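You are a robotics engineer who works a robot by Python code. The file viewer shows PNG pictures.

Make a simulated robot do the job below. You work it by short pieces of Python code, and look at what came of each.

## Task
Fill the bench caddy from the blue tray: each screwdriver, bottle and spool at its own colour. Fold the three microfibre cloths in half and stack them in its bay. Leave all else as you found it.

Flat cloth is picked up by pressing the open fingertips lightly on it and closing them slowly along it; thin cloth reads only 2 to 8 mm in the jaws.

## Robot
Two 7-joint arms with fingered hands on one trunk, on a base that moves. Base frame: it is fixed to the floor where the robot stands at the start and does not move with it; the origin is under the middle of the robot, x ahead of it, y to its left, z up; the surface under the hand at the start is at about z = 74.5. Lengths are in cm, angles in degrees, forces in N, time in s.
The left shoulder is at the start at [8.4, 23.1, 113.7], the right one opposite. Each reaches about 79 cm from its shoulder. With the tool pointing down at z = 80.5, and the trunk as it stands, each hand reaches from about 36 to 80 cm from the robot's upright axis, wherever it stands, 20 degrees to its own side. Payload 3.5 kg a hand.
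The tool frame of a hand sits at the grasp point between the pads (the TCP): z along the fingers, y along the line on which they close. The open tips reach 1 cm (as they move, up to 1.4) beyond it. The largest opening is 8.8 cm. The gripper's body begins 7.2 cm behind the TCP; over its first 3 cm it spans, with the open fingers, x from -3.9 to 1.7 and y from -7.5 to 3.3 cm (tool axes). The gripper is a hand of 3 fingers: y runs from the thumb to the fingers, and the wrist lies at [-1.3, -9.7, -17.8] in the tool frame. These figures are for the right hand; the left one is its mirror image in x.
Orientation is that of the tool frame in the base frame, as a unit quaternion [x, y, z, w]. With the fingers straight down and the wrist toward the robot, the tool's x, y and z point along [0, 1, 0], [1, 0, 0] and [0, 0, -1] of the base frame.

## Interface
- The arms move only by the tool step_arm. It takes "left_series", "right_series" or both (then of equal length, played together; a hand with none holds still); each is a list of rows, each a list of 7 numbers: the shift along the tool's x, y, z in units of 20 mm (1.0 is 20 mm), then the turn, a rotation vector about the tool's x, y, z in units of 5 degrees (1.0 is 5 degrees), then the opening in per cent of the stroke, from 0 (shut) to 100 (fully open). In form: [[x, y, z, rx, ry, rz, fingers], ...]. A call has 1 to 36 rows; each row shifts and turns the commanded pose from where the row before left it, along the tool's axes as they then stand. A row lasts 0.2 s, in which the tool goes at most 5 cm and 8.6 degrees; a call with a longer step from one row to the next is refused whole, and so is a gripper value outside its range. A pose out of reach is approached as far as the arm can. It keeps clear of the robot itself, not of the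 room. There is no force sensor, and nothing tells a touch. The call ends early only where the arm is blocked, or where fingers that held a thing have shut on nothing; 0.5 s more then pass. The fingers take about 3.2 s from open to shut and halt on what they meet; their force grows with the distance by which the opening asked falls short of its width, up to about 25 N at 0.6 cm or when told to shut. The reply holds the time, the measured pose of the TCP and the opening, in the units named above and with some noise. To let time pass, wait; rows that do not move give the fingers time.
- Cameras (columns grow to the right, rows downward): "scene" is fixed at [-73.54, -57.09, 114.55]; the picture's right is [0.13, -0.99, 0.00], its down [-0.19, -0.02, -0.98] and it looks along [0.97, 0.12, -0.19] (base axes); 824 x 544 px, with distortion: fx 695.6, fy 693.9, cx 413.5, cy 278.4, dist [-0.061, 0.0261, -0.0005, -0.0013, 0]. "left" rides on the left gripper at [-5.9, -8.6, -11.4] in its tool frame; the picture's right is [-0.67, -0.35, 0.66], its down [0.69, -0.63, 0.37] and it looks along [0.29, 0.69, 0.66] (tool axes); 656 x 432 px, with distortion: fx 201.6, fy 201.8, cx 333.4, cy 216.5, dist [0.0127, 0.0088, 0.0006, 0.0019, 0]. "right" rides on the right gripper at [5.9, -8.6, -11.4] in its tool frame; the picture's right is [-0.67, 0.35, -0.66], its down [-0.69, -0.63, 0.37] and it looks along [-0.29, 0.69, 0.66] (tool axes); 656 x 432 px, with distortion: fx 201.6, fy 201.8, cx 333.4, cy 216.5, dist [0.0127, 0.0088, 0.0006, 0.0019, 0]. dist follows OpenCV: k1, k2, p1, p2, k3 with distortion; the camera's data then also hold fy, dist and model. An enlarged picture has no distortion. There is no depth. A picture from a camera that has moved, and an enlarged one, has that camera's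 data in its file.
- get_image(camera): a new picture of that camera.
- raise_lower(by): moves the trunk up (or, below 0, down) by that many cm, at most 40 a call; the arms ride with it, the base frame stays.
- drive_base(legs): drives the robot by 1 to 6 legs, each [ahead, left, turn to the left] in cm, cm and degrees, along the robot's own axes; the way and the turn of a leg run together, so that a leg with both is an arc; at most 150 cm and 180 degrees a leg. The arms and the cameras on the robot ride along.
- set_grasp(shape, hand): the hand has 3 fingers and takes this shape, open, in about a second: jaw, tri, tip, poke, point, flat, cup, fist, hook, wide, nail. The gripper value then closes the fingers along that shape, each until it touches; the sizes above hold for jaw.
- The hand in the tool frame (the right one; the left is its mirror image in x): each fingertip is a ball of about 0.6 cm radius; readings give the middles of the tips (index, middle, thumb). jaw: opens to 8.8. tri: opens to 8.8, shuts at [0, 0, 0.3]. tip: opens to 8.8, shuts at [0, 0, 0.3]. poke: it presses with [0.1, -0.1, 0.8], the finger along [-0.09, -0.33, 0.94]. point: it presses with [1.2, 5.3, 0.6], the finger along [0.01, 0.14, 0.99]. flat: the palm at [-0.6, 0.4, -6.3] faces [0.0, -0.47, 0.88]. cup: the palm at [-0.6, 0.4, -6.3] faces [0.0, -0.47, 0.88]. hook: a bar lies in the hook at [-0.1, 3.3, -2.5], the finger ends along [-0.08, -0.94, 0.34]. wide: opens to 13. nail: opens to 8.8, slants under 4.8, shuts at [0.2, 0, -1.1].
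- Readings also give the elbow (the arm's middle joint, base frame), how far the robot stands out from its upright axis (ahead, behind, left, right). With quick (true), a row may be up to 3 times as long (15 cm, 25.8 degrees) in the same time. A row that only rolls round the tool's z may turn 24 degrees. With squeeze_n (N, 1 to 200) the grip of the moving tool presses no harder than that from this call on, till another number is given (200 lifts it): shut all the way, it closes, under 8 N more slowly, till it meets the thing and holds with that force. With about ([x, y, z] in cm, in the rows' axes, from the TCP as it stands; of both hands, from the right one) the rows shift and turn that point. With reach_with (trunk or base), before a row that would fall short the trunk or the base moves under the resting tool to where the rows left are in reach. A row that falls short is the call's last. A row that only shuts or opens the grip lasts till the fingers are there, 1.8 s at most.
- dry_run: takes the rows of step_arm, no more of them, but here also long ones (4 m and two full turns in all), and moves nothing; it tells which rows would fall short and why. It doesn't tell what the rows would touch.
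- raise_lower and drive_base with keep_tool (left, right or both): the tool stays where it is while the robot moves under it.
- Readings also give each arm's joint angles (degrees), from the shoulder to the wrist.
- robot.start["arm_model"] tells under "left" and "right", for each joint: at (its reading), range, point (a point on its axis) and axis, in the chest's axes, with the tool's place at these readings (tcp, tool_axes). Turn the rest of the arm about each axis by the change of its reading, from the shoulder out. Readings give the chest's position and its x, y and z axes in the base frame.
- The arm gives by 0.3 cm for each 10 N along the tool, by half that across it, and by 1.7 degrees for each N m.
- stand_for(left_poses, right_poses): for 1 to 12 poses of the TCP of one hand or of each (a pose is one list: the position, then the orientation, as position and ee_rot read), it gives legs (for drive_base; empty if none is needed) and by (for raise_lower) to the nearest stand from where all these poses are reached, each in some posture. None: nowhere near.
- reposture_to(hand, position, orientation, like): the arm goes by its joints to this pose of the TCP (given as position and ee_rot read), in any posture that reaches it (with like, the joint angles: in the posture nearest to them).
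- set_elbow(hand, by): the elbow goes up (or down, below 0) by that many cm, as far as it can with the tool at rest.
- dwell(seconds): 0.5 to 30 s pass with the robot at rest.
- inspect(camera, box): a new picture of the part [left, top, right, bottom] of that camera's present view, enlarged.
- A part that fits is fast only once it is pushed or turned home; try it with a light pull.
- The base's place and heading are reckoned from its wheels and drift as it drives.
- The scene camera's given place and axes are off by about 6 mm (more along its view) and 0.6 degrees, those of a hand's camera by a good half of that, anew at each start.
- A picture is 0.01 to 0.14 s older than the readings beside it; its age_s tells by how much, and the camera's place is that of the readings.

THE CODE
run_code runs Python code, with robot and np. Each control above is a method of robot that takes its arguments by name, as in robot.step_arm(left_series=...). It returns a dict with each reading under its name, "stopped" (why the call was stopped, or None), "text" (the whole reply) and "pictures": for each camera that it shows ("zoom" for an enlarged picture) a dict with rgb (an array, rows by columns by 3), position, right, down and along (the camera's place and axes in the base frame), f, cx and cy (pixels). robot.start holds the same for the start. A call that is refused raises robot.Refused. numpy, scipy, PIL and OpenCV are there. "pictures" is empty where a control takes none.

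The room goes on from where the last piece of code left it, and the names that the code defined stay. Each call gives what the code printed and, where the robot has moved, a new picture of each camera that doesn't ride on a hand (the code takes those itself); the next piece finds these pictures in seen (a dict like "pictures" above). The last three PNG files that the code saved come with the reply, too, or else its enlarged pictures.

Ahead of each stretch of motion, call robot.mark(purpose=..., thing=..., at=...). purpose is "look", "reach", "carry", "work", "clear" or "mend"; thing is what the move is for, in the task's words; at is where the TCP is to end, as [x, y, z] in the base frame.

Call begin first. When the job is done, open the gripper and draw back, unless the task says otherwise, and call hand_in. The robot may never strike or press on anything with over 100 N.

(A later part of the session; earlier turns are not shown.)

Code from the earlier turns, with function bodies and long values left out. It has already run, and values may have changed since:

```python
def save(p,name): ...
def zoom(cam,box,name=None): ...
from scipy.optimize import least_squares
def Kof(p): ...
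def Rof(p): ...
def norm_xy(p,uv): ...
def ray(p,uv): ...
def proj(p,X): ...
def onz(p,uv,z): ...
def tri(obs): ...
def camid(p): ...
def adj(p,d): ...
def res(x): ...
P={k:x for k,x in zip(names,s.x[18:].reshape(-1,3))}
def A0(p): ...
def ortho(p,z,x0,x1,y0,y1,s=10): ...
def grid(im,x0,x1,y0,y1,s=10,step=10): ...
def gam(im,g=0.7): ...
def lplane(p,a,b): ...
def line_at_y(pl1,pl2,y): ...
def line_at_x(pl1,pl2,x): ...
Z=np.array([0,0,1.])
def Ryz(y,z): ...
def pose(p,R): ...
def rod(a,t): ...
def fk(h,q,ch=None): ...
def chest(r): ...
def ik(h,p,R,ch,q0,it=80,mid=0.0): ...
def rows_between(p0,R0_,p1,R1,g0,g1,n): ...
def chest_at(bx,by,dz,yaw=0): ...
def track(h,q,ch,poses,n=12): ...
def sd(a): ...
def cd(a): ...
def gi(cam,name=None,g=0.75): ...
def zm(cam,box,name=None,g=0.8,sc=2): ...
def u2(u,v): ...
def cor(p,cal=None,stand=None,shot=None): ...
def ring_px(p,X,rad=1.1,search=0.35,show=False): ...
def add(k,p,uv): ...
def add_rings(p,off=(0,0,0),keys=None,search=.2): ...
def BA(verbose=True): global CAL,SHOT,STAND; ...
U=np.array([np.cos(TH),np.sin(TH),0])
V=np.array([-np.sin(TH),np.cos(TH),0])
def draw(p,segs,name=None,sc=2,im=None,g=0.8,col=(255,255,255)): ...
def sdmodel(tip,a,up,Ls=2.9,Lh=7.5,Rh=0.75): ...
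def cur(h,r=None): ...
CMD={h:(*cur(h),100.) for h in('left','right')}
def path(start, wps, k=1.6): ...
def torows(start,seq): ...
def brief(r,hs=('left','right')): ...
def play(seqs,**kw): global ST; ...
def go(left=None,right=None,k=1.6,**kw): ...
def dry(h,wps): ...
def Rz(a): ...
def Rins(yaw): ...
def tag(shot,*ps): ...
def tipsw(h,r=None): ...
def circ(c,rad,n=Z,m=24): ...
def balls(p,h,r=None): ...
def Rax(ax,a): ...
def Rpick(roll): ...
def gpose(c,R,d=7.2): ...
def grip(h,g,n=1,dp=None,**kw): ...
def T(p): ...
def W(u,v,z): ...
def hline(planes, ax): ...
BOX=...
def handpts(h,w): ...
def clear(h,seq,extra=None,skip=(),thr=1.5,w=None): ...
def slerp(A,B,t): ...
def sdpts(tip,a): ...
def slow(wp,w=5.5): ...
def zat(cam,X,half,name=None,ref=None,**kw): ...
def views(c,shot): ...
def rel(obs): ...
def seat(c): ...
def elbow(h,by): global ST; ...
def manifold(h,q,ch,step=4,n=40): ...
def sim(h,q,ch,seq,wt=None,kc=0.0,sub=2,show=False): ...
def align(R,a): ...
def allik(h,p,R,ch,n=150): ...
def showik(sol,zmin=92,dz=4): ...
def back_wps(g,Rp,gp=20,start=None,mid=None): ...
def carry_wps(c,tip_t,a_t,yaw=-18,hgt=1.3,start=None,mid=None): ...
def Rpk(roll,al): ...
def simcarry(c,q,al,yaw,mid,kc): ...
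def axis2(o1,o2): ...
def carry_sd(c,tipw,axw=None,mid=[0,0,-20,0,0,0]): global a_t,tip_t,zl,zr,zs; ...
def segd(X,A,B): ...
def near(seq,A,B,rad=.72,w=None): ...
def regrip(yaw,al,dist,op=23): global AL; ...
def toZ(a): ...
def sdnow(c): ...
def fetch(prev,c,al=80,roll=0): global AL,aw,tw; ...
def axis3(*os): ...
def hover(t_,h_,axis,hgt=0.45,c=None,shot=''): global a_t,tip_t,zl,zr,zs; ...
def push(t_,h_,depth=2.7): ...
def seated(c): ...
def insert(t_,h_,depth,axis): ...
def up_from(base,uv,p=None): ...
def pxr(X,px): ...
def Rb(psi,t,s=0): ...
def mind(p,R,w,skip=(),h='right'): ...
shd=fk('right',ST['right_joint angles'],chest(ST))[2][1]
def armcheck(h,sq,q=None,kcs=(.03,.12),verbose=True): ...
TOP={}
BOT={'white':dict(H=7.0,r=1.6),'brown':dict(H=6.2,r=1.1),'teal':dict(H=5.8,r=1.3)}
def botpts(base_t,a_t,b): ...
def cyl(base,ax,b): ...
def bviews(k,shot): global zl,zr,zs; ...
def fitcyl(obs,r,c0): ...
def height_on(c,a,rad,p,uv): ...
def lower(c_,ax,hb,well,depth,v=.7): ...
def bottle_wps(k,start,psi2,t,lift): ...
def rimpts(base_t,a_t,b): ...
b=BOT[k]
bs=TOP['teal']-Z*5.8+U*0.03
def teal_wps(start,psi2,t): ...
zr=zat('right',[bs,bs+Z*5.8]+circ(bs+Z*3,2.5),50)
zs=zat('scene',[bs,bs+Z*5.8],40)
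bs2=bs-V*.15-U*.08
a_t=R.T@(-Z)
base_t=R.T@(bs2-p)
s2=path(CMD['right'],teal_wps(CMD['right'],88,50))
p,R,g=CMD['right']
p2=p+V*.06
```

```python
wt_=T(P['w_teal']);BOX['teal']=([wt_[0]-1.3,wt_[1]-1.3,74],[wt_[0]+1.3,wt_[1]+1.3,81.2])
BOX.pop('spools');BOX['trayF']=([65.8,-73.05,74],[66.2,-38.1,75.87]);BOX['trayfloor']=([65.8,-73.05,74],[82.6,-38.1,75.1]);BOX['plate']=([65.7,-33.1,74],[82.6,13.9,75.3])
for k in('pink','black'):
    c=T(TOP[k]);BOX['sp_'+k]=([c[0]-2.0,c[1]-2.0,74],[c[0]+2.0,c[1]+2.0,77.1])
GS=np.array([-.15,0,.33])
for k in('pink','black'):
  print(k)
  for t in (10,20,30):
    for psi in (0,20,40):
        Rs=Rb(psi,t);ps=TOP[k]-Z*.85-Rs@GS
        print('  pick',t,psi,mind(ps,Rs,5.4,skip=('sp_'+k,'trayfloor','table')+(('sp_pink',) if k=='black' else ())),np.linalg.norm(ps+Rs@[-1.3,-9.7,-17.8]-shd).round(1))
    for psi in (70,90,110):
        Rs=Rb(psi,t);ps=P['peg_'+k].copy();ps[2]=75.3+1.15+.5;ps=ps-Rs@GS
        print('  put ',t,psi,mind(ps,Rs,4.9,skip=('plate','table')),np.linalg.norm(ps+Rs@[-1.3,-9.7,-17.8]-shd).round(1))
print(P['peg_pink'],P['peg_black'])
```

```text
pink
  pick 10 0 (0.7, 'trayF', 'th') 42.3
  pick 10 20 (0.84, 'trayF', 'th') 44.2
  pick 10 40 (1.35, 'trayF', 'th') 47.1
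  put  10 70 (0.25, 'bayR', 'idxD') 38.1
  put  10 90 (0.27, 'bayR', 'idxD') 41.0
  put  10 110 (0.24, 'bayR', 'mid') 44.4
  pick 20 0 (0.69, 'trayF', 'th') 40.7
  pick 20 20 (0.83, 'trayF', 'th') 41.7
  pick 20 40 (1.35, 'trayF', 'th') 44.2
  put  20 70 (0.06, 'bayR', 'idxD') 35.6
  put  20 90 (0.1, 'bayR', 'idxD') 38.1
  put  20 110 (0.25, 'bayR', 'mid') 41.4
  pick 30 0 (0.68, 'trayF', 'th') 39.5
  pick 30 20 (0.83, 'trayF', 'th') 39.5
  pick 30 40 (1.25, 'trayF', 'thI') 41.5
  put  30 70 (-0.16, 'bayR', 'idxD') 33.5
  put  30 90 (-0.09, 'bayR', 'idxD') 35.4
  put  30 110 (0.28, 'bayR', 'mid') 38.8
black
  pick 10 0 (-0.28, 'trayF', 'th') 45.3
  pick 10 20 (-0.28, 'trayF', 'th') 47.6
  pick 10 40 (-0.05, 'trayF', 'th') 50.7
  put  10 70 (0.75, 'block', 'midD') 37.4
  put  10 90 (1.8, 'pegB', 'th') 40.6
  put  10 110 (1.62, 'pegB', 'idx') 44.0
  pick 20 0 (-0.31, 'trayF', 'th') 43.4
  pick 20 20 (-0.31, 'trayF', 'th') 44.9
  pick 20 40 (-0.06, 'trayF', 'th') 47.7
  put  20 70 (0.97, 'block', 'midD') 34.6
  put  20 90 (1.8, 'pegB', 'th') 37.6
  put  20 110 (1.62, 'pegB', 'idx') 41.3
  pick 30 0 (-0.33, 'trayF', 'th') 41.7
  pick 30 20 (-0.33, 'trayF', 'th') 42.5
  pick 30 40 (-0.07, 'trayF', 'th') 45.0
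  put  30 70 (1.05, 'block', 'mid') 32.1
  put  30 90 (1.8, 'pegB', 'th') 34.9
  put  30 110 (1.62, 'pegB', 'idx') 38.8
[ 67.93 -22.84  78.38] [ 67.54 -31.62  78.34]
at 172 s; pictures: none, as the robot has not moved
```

```python
p,R,g=CMD['right']
def spool_pose(c,psi,t):
    Rs=Rb(psi,t);return c-Rs@GS,Rs
for psi,t,psi2 in ((45,15,95),(55,20,95),(60,10,95)):
    ps,Rs=spool_pose(TOP['pink']-Z*.9,psi,t)
    wps=slow([(p-R[:,2]*3.6+Z*.6,R,38,1.6),(W(70,-42,84.5),slerp(R,Rs,.35),50),(ps+Z*5,Rs,64),(ps+Z*3.3,Rs,66,1.5)])
    s1=path((p,R,36),wps);print(psi,t)
    clear('right',s1,skip=('teal',),thr=1.0)
    s2=path(s1[-1],[(ps,Rs,64,1)]);clear('right',s2,skip=('sp_pink','trayfloor','table'),thr=1.5)
    c=P['peg_pink']+Z*(.6+1.1);pe,Re=spool_pose(c,psi2,t)
    s3=path(s2[-1],slow([(ps+Z*3,Rs,0,1.2),(W(69.5,-45,pe[2]+1.2),slerp(Rs,Re,.5),0),(pe+Z*1.0-V*4,Re,0),(pe+Z*.4,Re,0,1.3),(pe,Re,0,1)]))
    o=armcheck('right',s1+s2+s3,kcs=(.005,.05))
    for q,e in list(zip(*o[0]))[::6]: print('    ',q.round(),e.round())
```

```text
45 15
clear right 18 {'block': (0.45, 'idx', 0), 'white': (0.59, 'idxD', 0)}
clear right 6 {'trayF': (1.44, 'th', 5)}
  kc 0.005 q [ 92.  65. -70. 107. -95.  55. 125.] elb [ 48. -56. 100.] minz 99 minv -64 |q6|min 23 step 11 err 0.00
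  kc 0.05 q [  86.   63.  -61.  106. -101.   62.  124.] elb [ 48. -56.  98.] minz 98 minv -65 |q6|min 25 step 11 err 0.00
     [  75.   80.  -64.  116. -135.   27.  147.] [ 41. -63.  99.]
     [  74.   99.  -62.  124. -115.   25.  146.] [ 34. -65. 105.]
     [ 71. 109. -67. 103. -64.  33. 111.] [ 29. -66. 108.]
     [ 69. 106. -69.  89. -58.  42. 106.] [ 31. -66. 106.]
     [ 66. 103. -70.  88. -56.  37. 104.] [ 32. -66. 105.]
     [ 67. 105. -69.  89. -57.  39. 105.] [ 31. -66. 106.]
     [ 69. 106. -68.  93. -61.  42. 106.] [ 31. -66. 106.]
     [ 79.  96. -64. 108. -77.  50. 113.] [ 36. -65. 105.]
     [ 90.  72. -68. 108. -90.  57. 119.] [ 46. -59. 101.]
55 20
clear right 18 {'block': (0.45, 'idx', 0), 'white': (0.59, 'idxD', 0)}
clear right 6 {'sp_black': (1.2, 'thI', 5)}
  kc 0.005 q [  93.   67.  -72.  111. -100.   50.  130.] elb [ 48. -57. 101.] minz 99 minv -65 |q6|min 22 step 13 err 0.00
  kc 0.05 q [  85.   65.  -61.  110. -106.   57.  128.] elb [ 48. -57.  98.] minz 98 minv -65 |q6|min 23 step 13 err 0.00
     [  75.   80.  -64.  116. -135.   27.  147.] [ 41. -63.  99.]
     [  75.   99.  -64.  124. -111.   24.  140.] [ 34. -65. 105.]
     [ 71. 110. -68. 103. -56.  34.  95.] [ 29. -66. 108.]
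     [ 69. 106. -70.  88. -50.  42.  87.] [ 31. -66. 107.]
     [ 66. 104. -71.  87. -47.  38.  84.] [ 31. -66. 105.]
     [ 67. 105. -71.  88. -49.  40.  86.] [ 31. -66. 106.]
     [ 69. 106. -69.  93. -53.  42.  90.] [ 31. -66. 107.]
     [ 79.  97. -66. 110. -75.  45. 107.] [ 35. -65. 105.]
     [ 91.  74. -70. 112. -94.  51. 122.] [ 45. -59. 102.]
60 10
clear right 18 {'block': (0.45, 'idx', 0), 'white': (0.59, 'idxD', 0)}
clear right 6 {'sp_black': (0.89, 'thI', 5)}
  kc 0.005 q [ 94.  64. -72. 103. -89.  59. 121.] elb [ 49. -55. 101.] minz 99 minv -64 |q6|min 24 step 15 err 0.00
  kc 0.05 q [ 89.  62. -64. 102. -95.  64. 121.] elb [ 49. -55.  98.] minz 98 minv -64 |q6|min 27 step 14 err 0.00
     [  75.   80.  -64.  116. -135.   27.  147.] [ 41. -63.  99.]
     [  77.   99.  -65.  122. -100.   24.  130.] [ 34. -65. 105.]
     [ 72. 106. -67.  94. -54.  50.  86.] [ 31. -66. 107.]
     [ 71. 100. -69.  75. -55.  64.  78.] [ 33. -66. 105.]
     [ 68.  97. -69.  74. -52.  60.  76.] [ 34. -66. 103.]
     [ 69.  98. -69.  75. -53.  62.  77.] [ 34. -66. 104.]
     [ 72. 100. -68.  81. -56.  62.  81.] [ 33. -66. 105.]
     [ 81.  92. -66. 101. -71.  60. 100.] [ 37. -64. 104.]
     [ 92.  71. -70. 104. -85.  61. 115.] [ 47. -58. 101.]
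at 172 s; pictures: none, as the robot has not moved
```

```python
ps,Rs=spool_pose(TOP['pink']-Z*.9,42,15)
robot.mark(purpose='clear',thing='teal bottle',at=list((p-R[:,2]*3.6+Z*.6).round(1)))
grip('right',35)
wps=slow([(p-R[:,2]*3.6+Z*.6,R,37,1.6),(W(70,-42,84.5),slerp(R,Rs,.35),50),(ps+Z*5,Rs,64),(ps+Z*3.0,Rs,66,1.5)])
robot.mark(purpose='reach',thing='pink spool',at=list(ps.round(1)))
go(right=wps)
def spl(top,ax=Z): return [circ(top,2.13,ax),circ(top,.61,ax),circ(top-ax*2,2.13,ax)]
X=circ(TOP['pink'],3.5)+circ(TOP['black'],2.5)
zr=zat('right',X,60);tag('Rp0',zr);draw(zr,spl(TOP['pink'])+spl(TOP['black']),'a.png',col=(0,255,255))
zs=zat('scene',X,50);draw(zs,spl(TOP['pink'])+spl(TOP['black']),'b.png',col=(0,255,255))
X=[P['w_brown'],P['w_teal']+Z*4,P['w_teal'],P['w_brown']+Z*4]
zl=zat('left',X,70);draw(zl,cyl(P['w_teal']-Z*3.4,Z,BOT['teal']),'c.png',col=(255,0,255))
```

```text
t=173.5 stopped=None
 right p=[ 73.67 -33.07  80.26] err=[-0.03  0.04 -0.02] rot=[ 0.02  0.23 -0.06] w=2.98 q=[  75.   80.  -64.  116. -135.   27.  148.] elbow=[40.9, -62.6, 98.9] 
 chest [19.13, -13.64, 100.16]
t=177.4 stopped=None
 right p=[ 67.66 -64.89  79.44] err=[ 0.01 -0.01 -0.04] rot=[-0.01 -0.25  0.08] w=5.73 q=[ 63. 106. -63.  90. -62.  39. 112.] elbow=[30.3, -66.1, 106.3] 
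 chest [19.09, -13.7, 100.16]
at 177 s; pictures: scene, a.png, b.png, c.png
```

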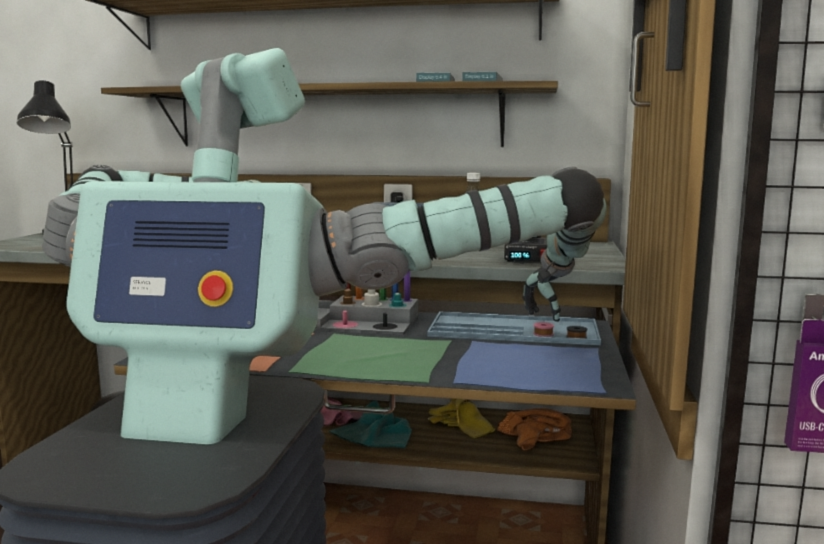

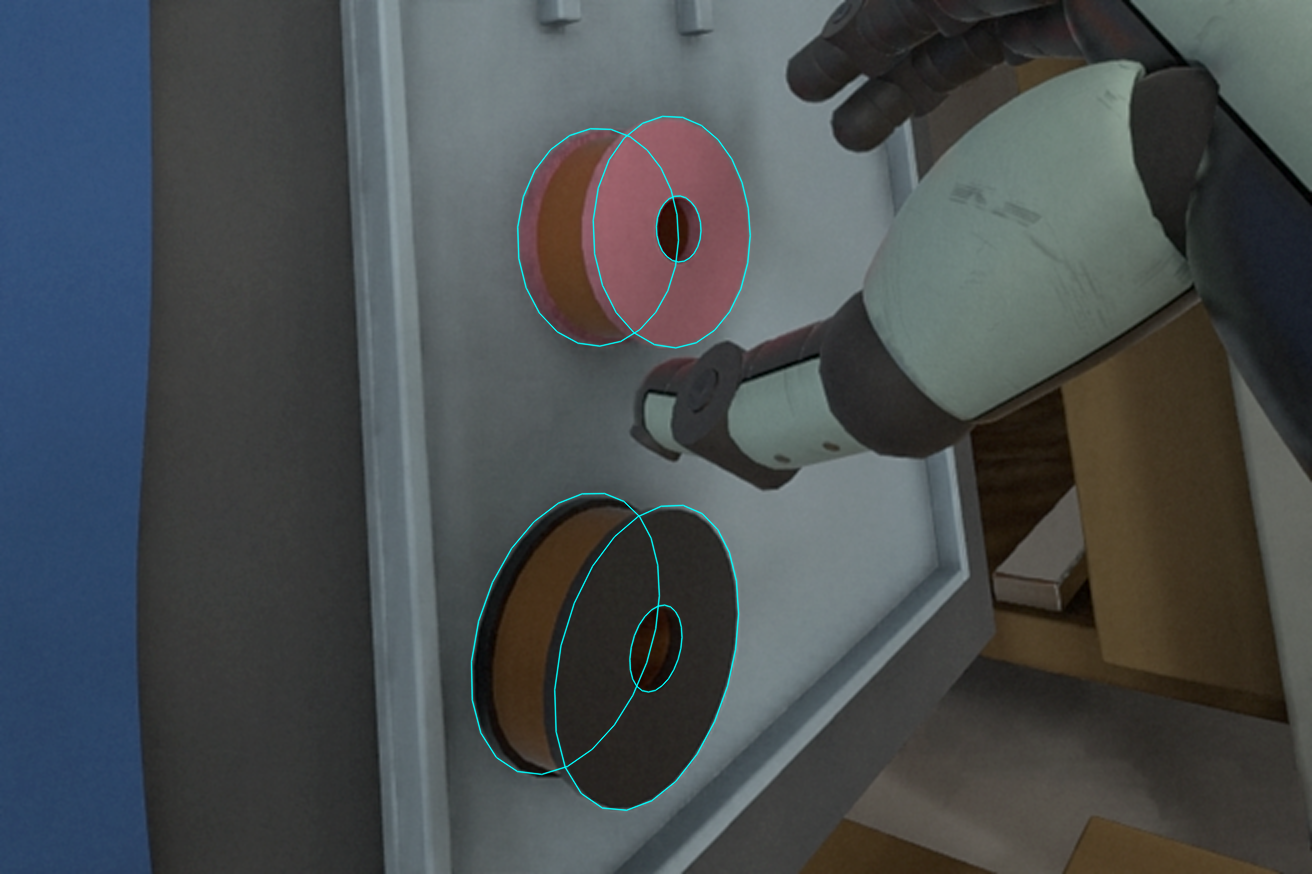

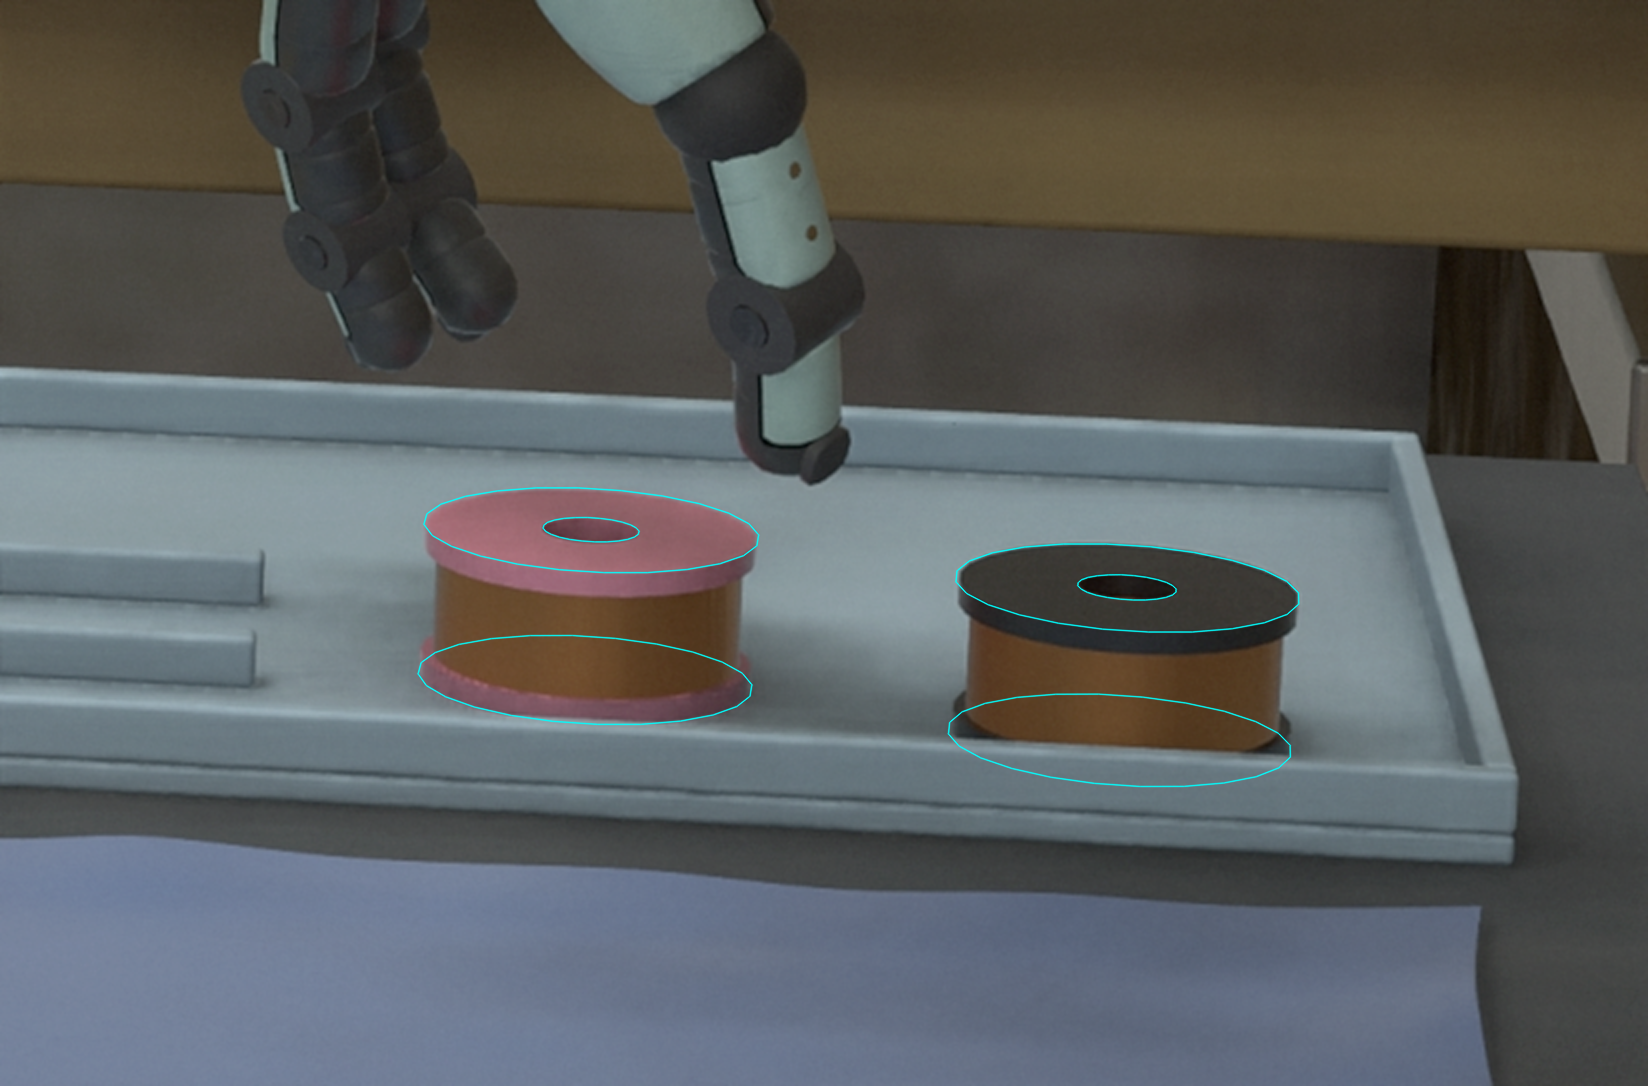

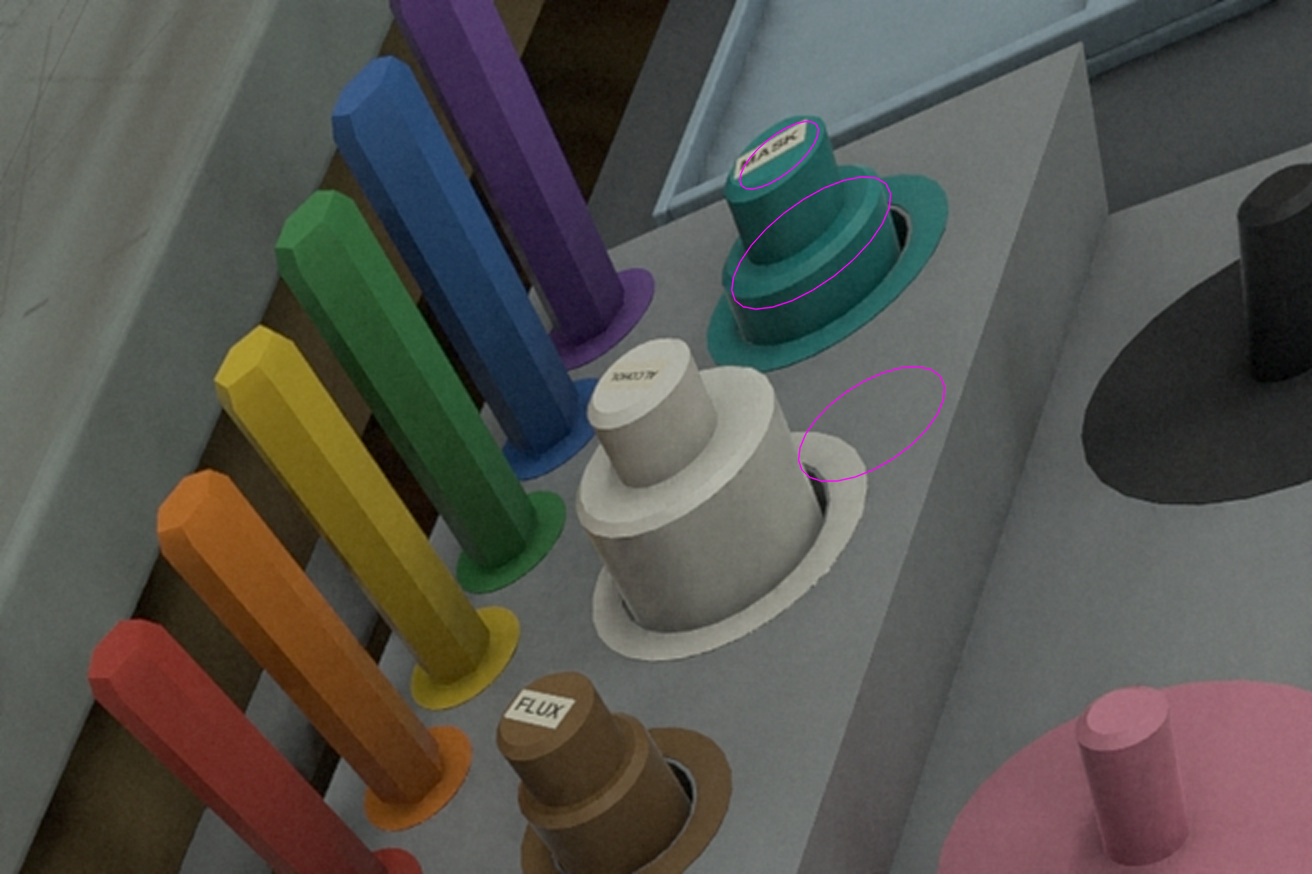

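```python
go(right=[(ps,Rs,61,1)],k=.9)
grip('right',0,squeeze_n=8)
X=circ(TOP['pink'],3.5)
zr=zat('right',X,50);tag('Rp1',zr);draw(zr,spl(TOP['pink']),'a.png',col=(0,255,255))
zs=zat('scene',X,40);draw(zs,spl(TOP['pink']),'b.png',col=(0,255,255))
print(T(tipsw('right')-TOP['pink']).round(2))
```

```text
t=178.8 stopped=None
 right p=[ 67.62 -64.84  76.42] err=[-0.03  0.04 -0.06] rot=[-0.06 -0.35  0.09] w=5.37 q=[ 60. 104. -64.  90. -60.  35. 111.] elbow=[30.9, -66.3, 105.1] 
 chest [19.09, -13.7, 100.16]
t=180.3 stopped=None
 right p=[ 67.62 -64.85  76.42] err=[-0.03  0.03 -0.06] rot=[-0.06 -0.35  0.09] w=3.47 q=[ 60. 104. -64.  90. -60.  35. 111.] elbow=[30.9, -66.3, 105.1] 
 chest [19.1, -13.7, 100.16]
[[ 1.33  2.01 -1.16]
 [ 2.09  1.09 -0.75]
 [-1.98 -1.51 -1.06]]
at 180 s; pictures: scene, a.png, b.png
```

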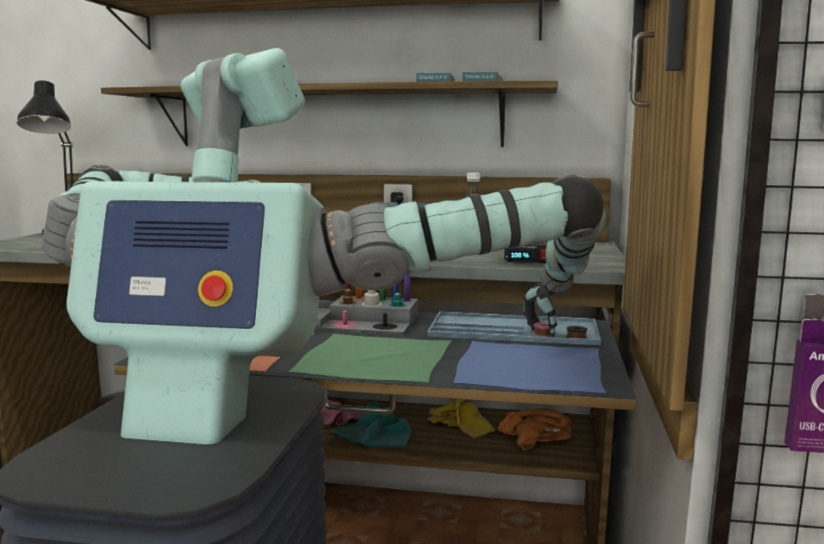

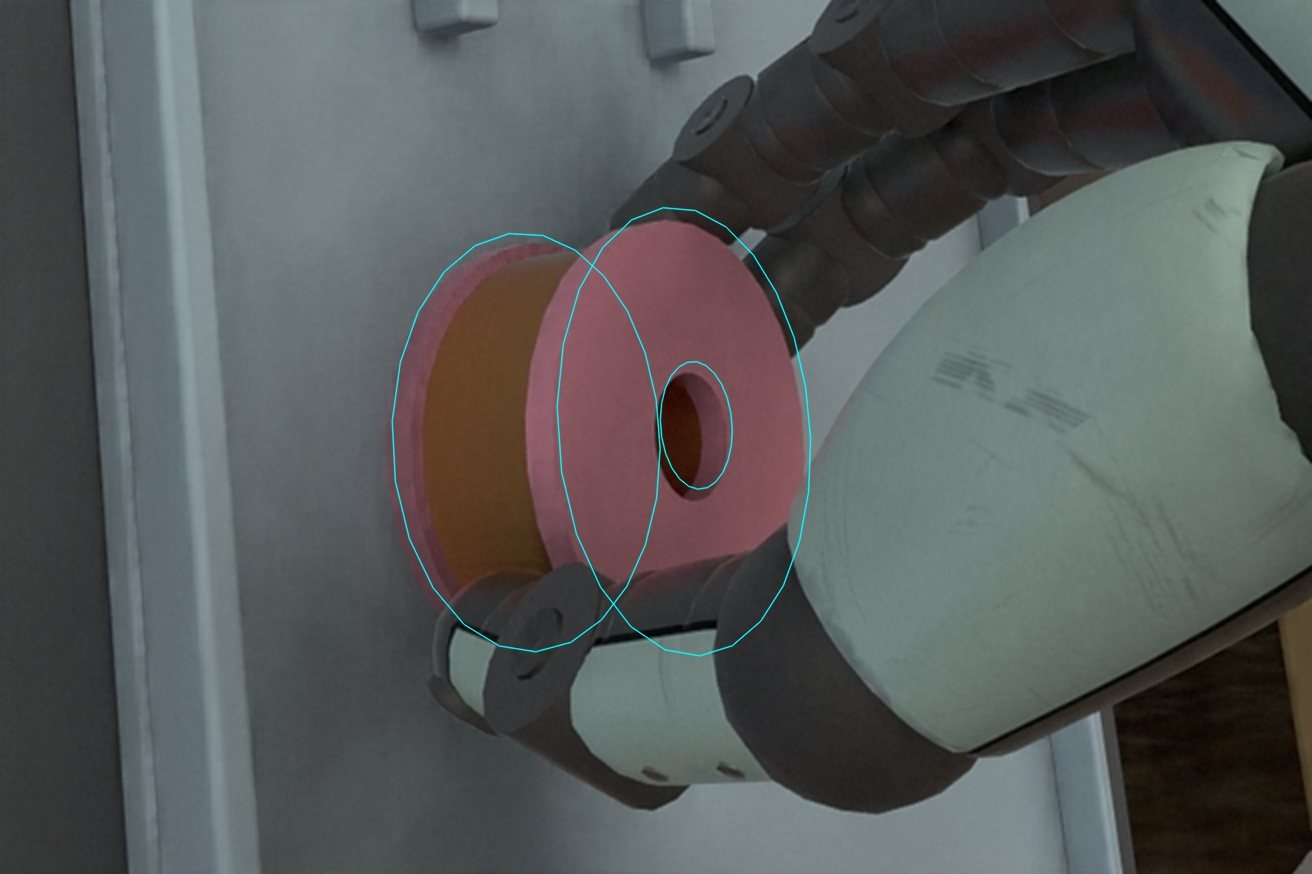

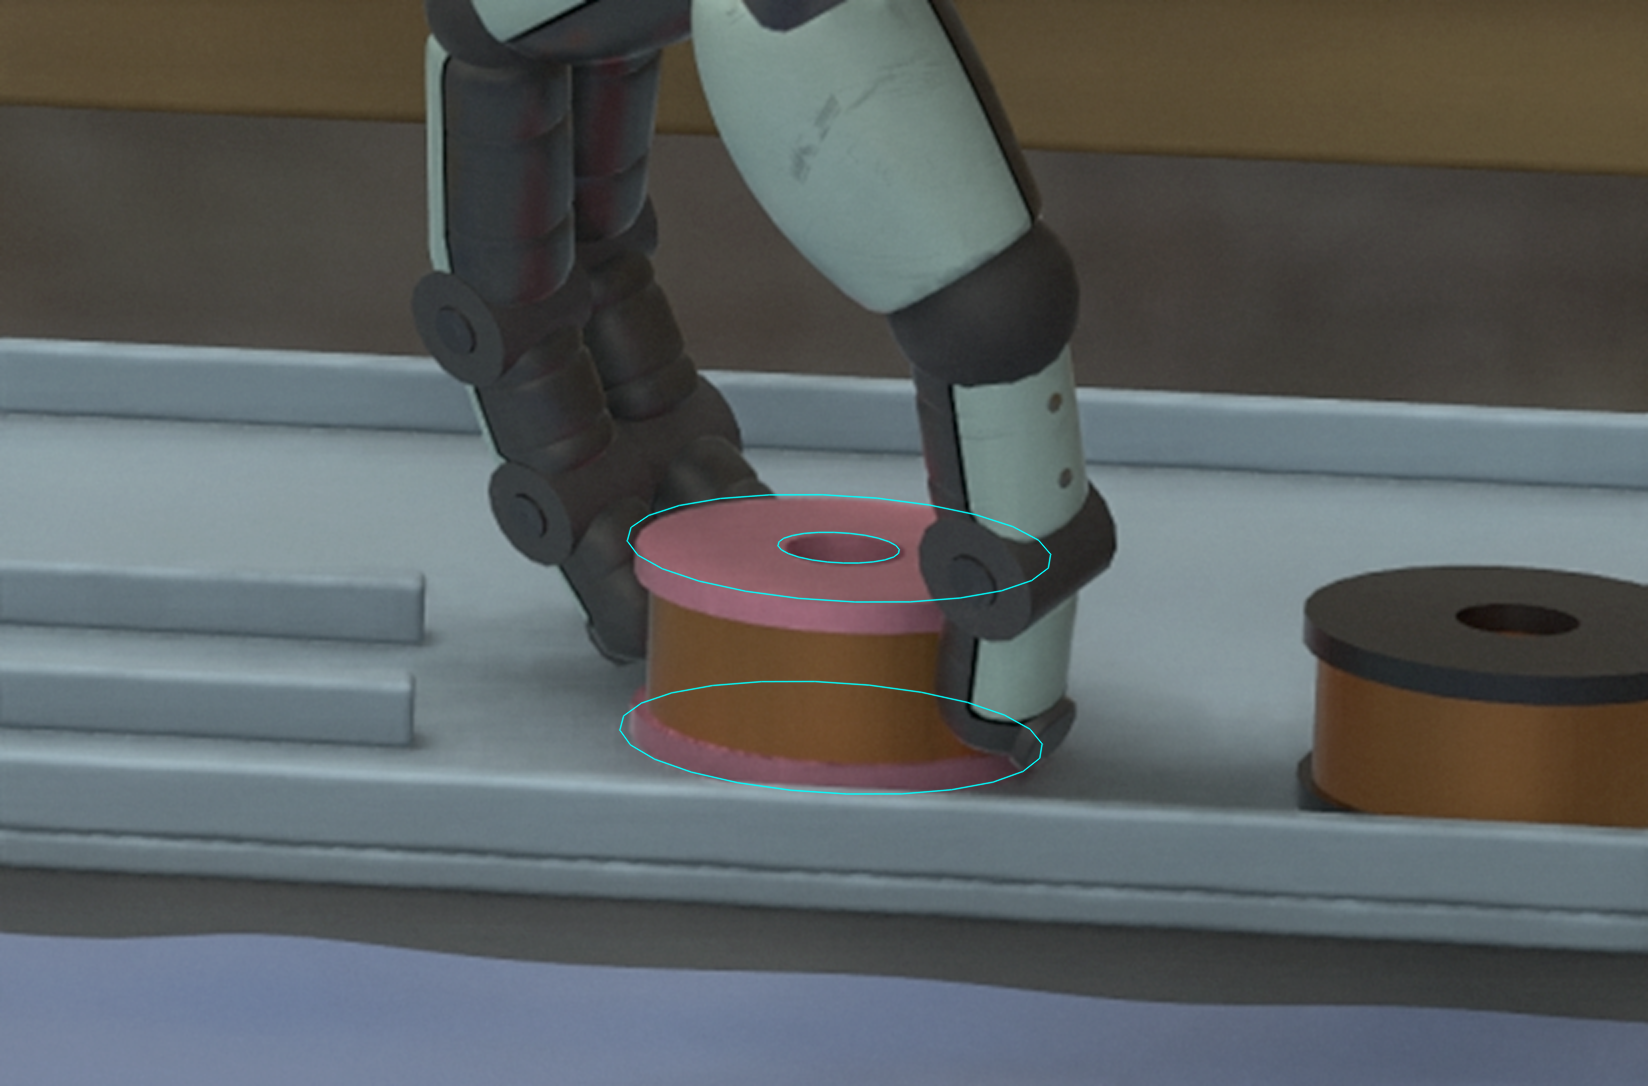

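```python
p,R=cur('right');top=TOP['pink']-V*.09-U*.07
a_t=R.T@(-Z);top_t=R.T@(top-p)
def spool_wps(k,psi2,t=15):
    p0,R0_,_=CMD['right'];Re=align(Rb(psi2,t),a_t);pe=P['peg_'+k]+Z*2.6-Re@top_t
    return slow([(p0+Z*2.2,R0_,0,1.2),(W(69.5,-52,pe[2]+.8),slerp(R0_,Re,.35),0),(pe+Z*.9-V*5,Re,0),(pe+Z*.35,Re,0,1.3),(pe,Re,0,1)])
s3=path(CMD['right'],spool_wps('pink',93))
ex=np.array([[*x,.02] for x in circ(top_t+a_t*2,2.13,a_t,12)])
clear('right',s3,extra=ex,skip=('sp_pink',),w=3.6,thr=1.2);armcheck('right',s3,kcs=(.005,.05))
robot.mark(purpose='carry',thing='pink spool',at=list((s3[-1][0]-Z*3).round(1)))
play({'right':s3})
def sviews(k,shot):
    global zl,zr,zs
    p,R=cur('right');tp=p+R@top_t;ax=-R@a_t;pg=P['peg_'+k];X=circ(tp,2.5)+circ(pg-Z*3,1.5)
    zl=zat('left',X,45);zr=zat('right',X,45);zs=zat('scene',X,40);tag('L'+shot,zl);tag('R'+shot,zr);tag('S',zs)
    for z,n in((zl,'a.png'),(zr,'b.png'),(zs,'c.png')): draw(z,spl(tp,ax)+[circ(pg-Z*.2,.5),circ(pg-Z*3.03,.5)],n,col=(0,255,255))
sviews('pink','p2')
```

```text
clear right 22 {'table': (0.55, 'obj1', 0), 'pegP': (1.05, 'obj11', 18), 'trayfloor': (0.1, 'obj1', 0)}
  kc 0.005 q [  89.   65.  -65.  108. -101.   58.  129.] elb [ 48. -56.  99.] minz 99 minv -65 |q6|min 36 step 4 err 0.00
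  kc 0.05 q [  89.   64.  -65.  108. -101.   58.  129.] elb [ 48. -56.  99.] minz 99 minv -65 |q6|min 36 step 4 err 0.00
t=185.1 stopped=None
 right p=[ 67.66 -22.67  80.18] err=[ 0.02  0.06 -0.12] rot=[-0.18 -0.24  0.18] w=3.49 q=[  90.   65.  -66.  108. -101.   57.  129.] elbow=[48.0, -56.4, 99.1] 
 chest [19.21, -13.6, 100.04]
at 185 s; pictures: scene, a.png, b.png, c.png
```

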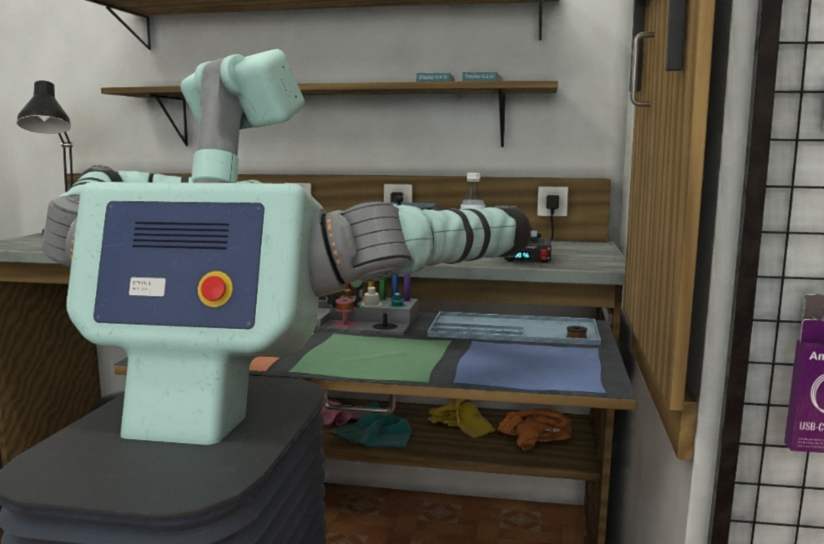

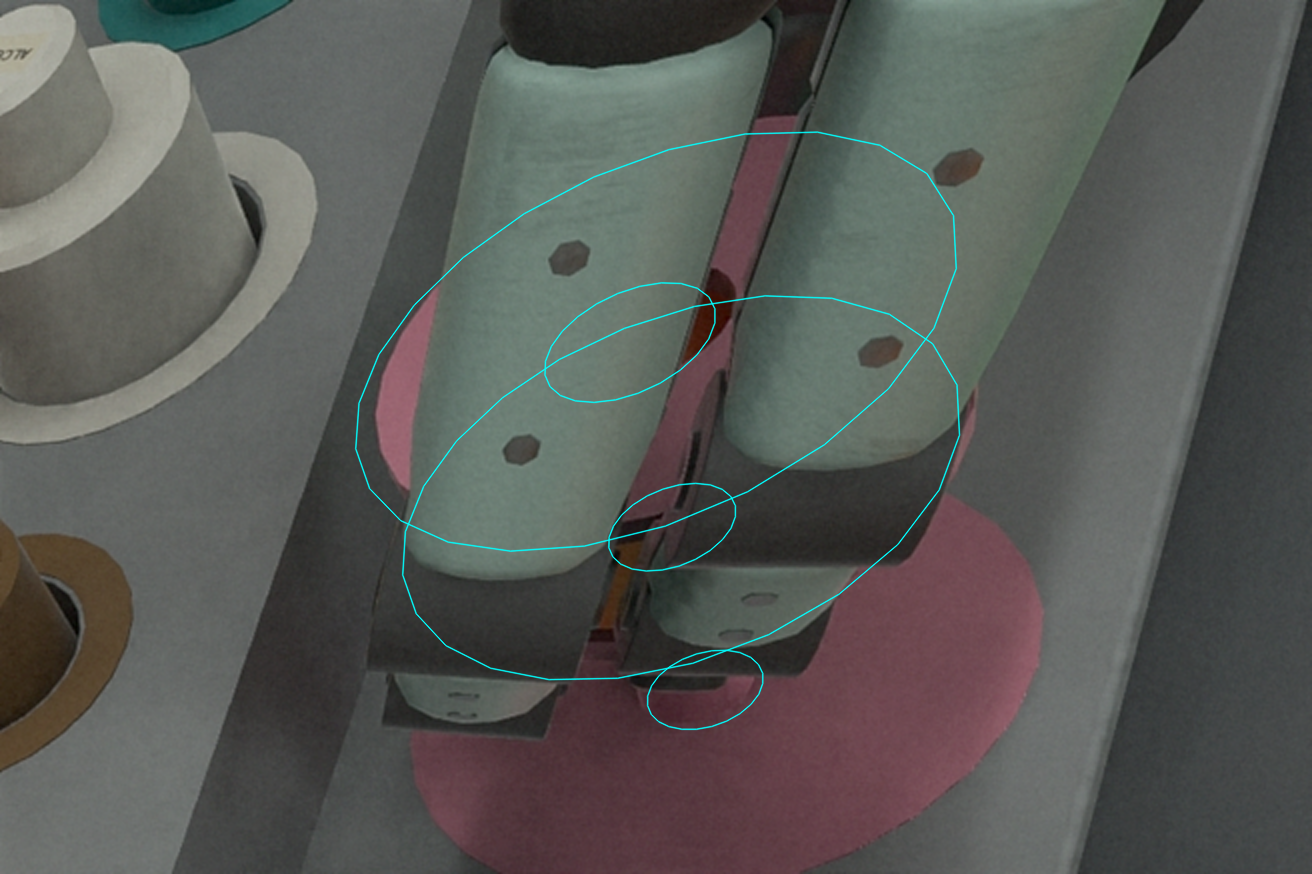

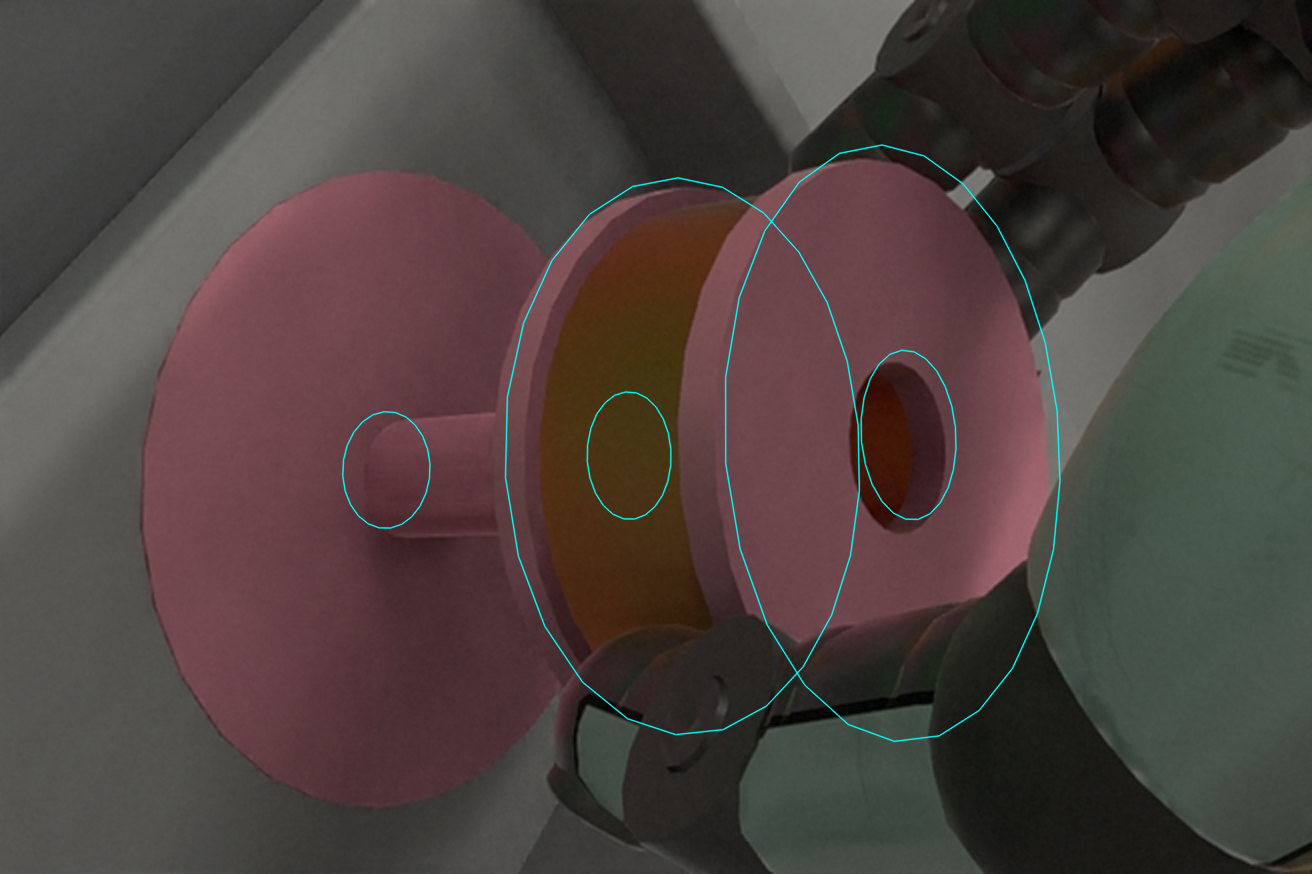

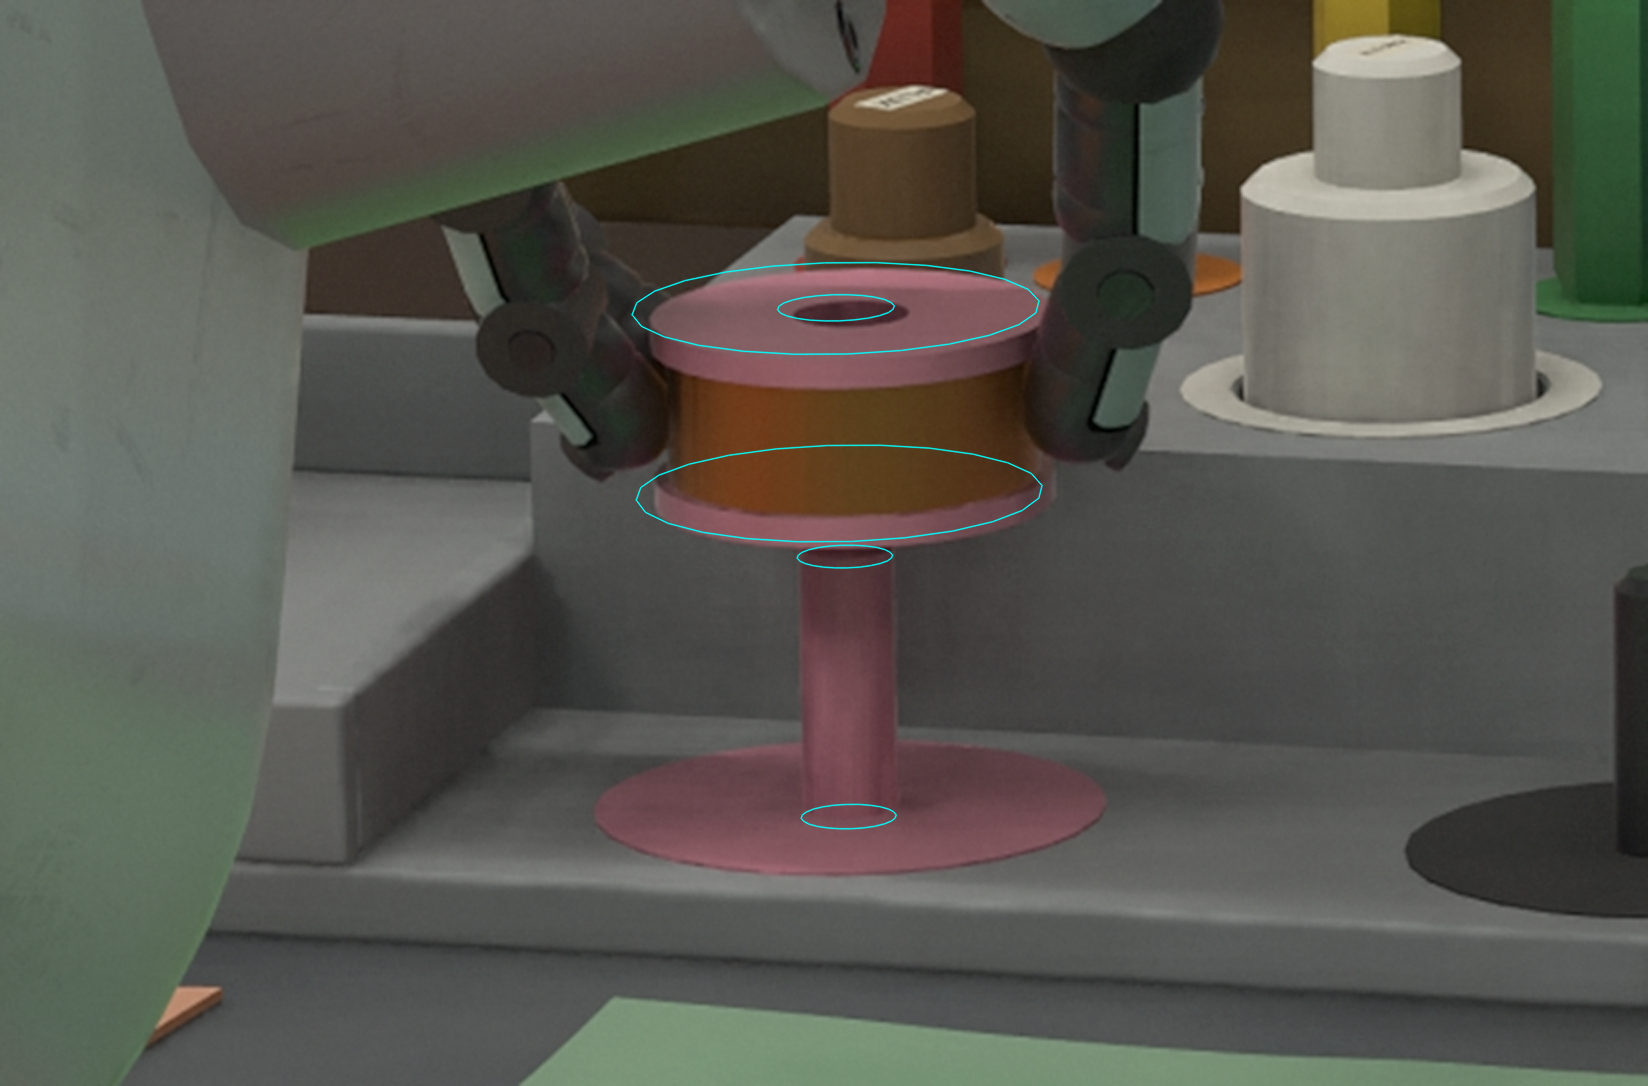

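```python
def tri3(obs):
    A=np.zeros((3,3));b=np.zeros(3);rs=[ray(cor(p),u2(*uv)) for p,uv in obs]
    for o,d in rs:
        d=d/np.linalg.norm(d);M=np.eye(3)-np.outer(d,d);A+=M;b+=M@o
    x=np.linalg.solve(A,b);print('res',[round(float(np.linalg.norm(np.cross(x-o,d/np.linalg.norm(d)))),3) for o,d in rs]);return x
def fitcirc(obs,c0,r0,fixr=False):
    rs=[ray(cor(p),u2(*uv)) for p,uvs in obs for uv in uvs]
    def f(x):
        r=r0 if fixr else x[3]
        return np.array([(np.linalg.norm((o+d*(x[2]-o[2])/d[2]-x[:3])[:2])-r)*abs(d[2]/np.linalg.norm(d))**.5 for o,d in rs])
    s=least_squares(f,[*c0,r0]);print('circ',T(s.x[:3]),s.x[3].round(2),s.fun.round(2));return s.x[:3]
hole=tri3([(zr,(898,447)),(zs,(851,313)),(zl,(650,328))]);print(T(hole),T(P['peg_pink']))
d=fitcirc([(zr,[(141,520),(385,170),(370,807),(200,275),(215,725),(500,750),(500,215)]),(zs,[(595,812),(1106,799),(850,874),(700,750),(1000,750)]),(zl,[(412,755),(1043,620),(960,505),(980,760),(470,865)])],P['peg_pink']-Z*3,2.7)
d=fitcirc([(zr,[(141,520),(385,170),(370,807),(200,275),(215,725),(500,750),(500,215)])],d,2.7,True)
pc=fitcyl([(zr,[(410,416),(490,411),(410,535),(490,535)]),(zs,[(799,570),(894,570),(802,790),(898,790)])],.5,P['peg_pink'])
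```

```text
res [0.049, 0.016, 0.049]
[ 68.86 -19.72  80.83] [ 68.93 -19.6   78.38]
circ [ 69.02 -19.58  75.45] 2.7 [-0.03 -0.03  0.02 -0.   -0.02 -0.   -0.04 -0.02  0.01  0.06  0.08 -0.01 -0.04  0.03  0.    0.01  0.03]
circ [ 69.08 -19.55  75.38] 2.7 [-0.02  0.    0.02  0.02 -0.01 -0.   -0.01]
cyl [ 68.12 -22.81  78.38] off [0.19 0.03 0.  ] tilt [2.05 0.68] res [ 0.01  0.01  0.01  0.01 -0.   -0.    0.01  0.  ]
at 185 s; pictures: none, as the robot has not moved
```

```python
p,R=cur('right');top_t=R.T@(hole-p)
p,R,g=CMD['right'];p2=p+U*.16+V*.11
go(right=[(p2-Z*.15,R,g,.3),(p2-Z*1.1,R,g,.4),(p2-Z*2.8,R,g,.7)],k=.8)
sviews('pink','p3')
```

```text
t=186.9 stopped=None
 right p=[ 67.84 -22.57  77.4 ] err=[ 0.04  0.06 -0.1 ] rot=[-0.18 -0.24  0.18] w=3.49 q=[  87.   63.  -67.  107. -102.   54.  129.] elbow=[48.1, -56.2, 97.6] 
 chest [19.21, -13.6, 100.04]
at 187 s; pictures: scene, a.png, b.png, c.png
```

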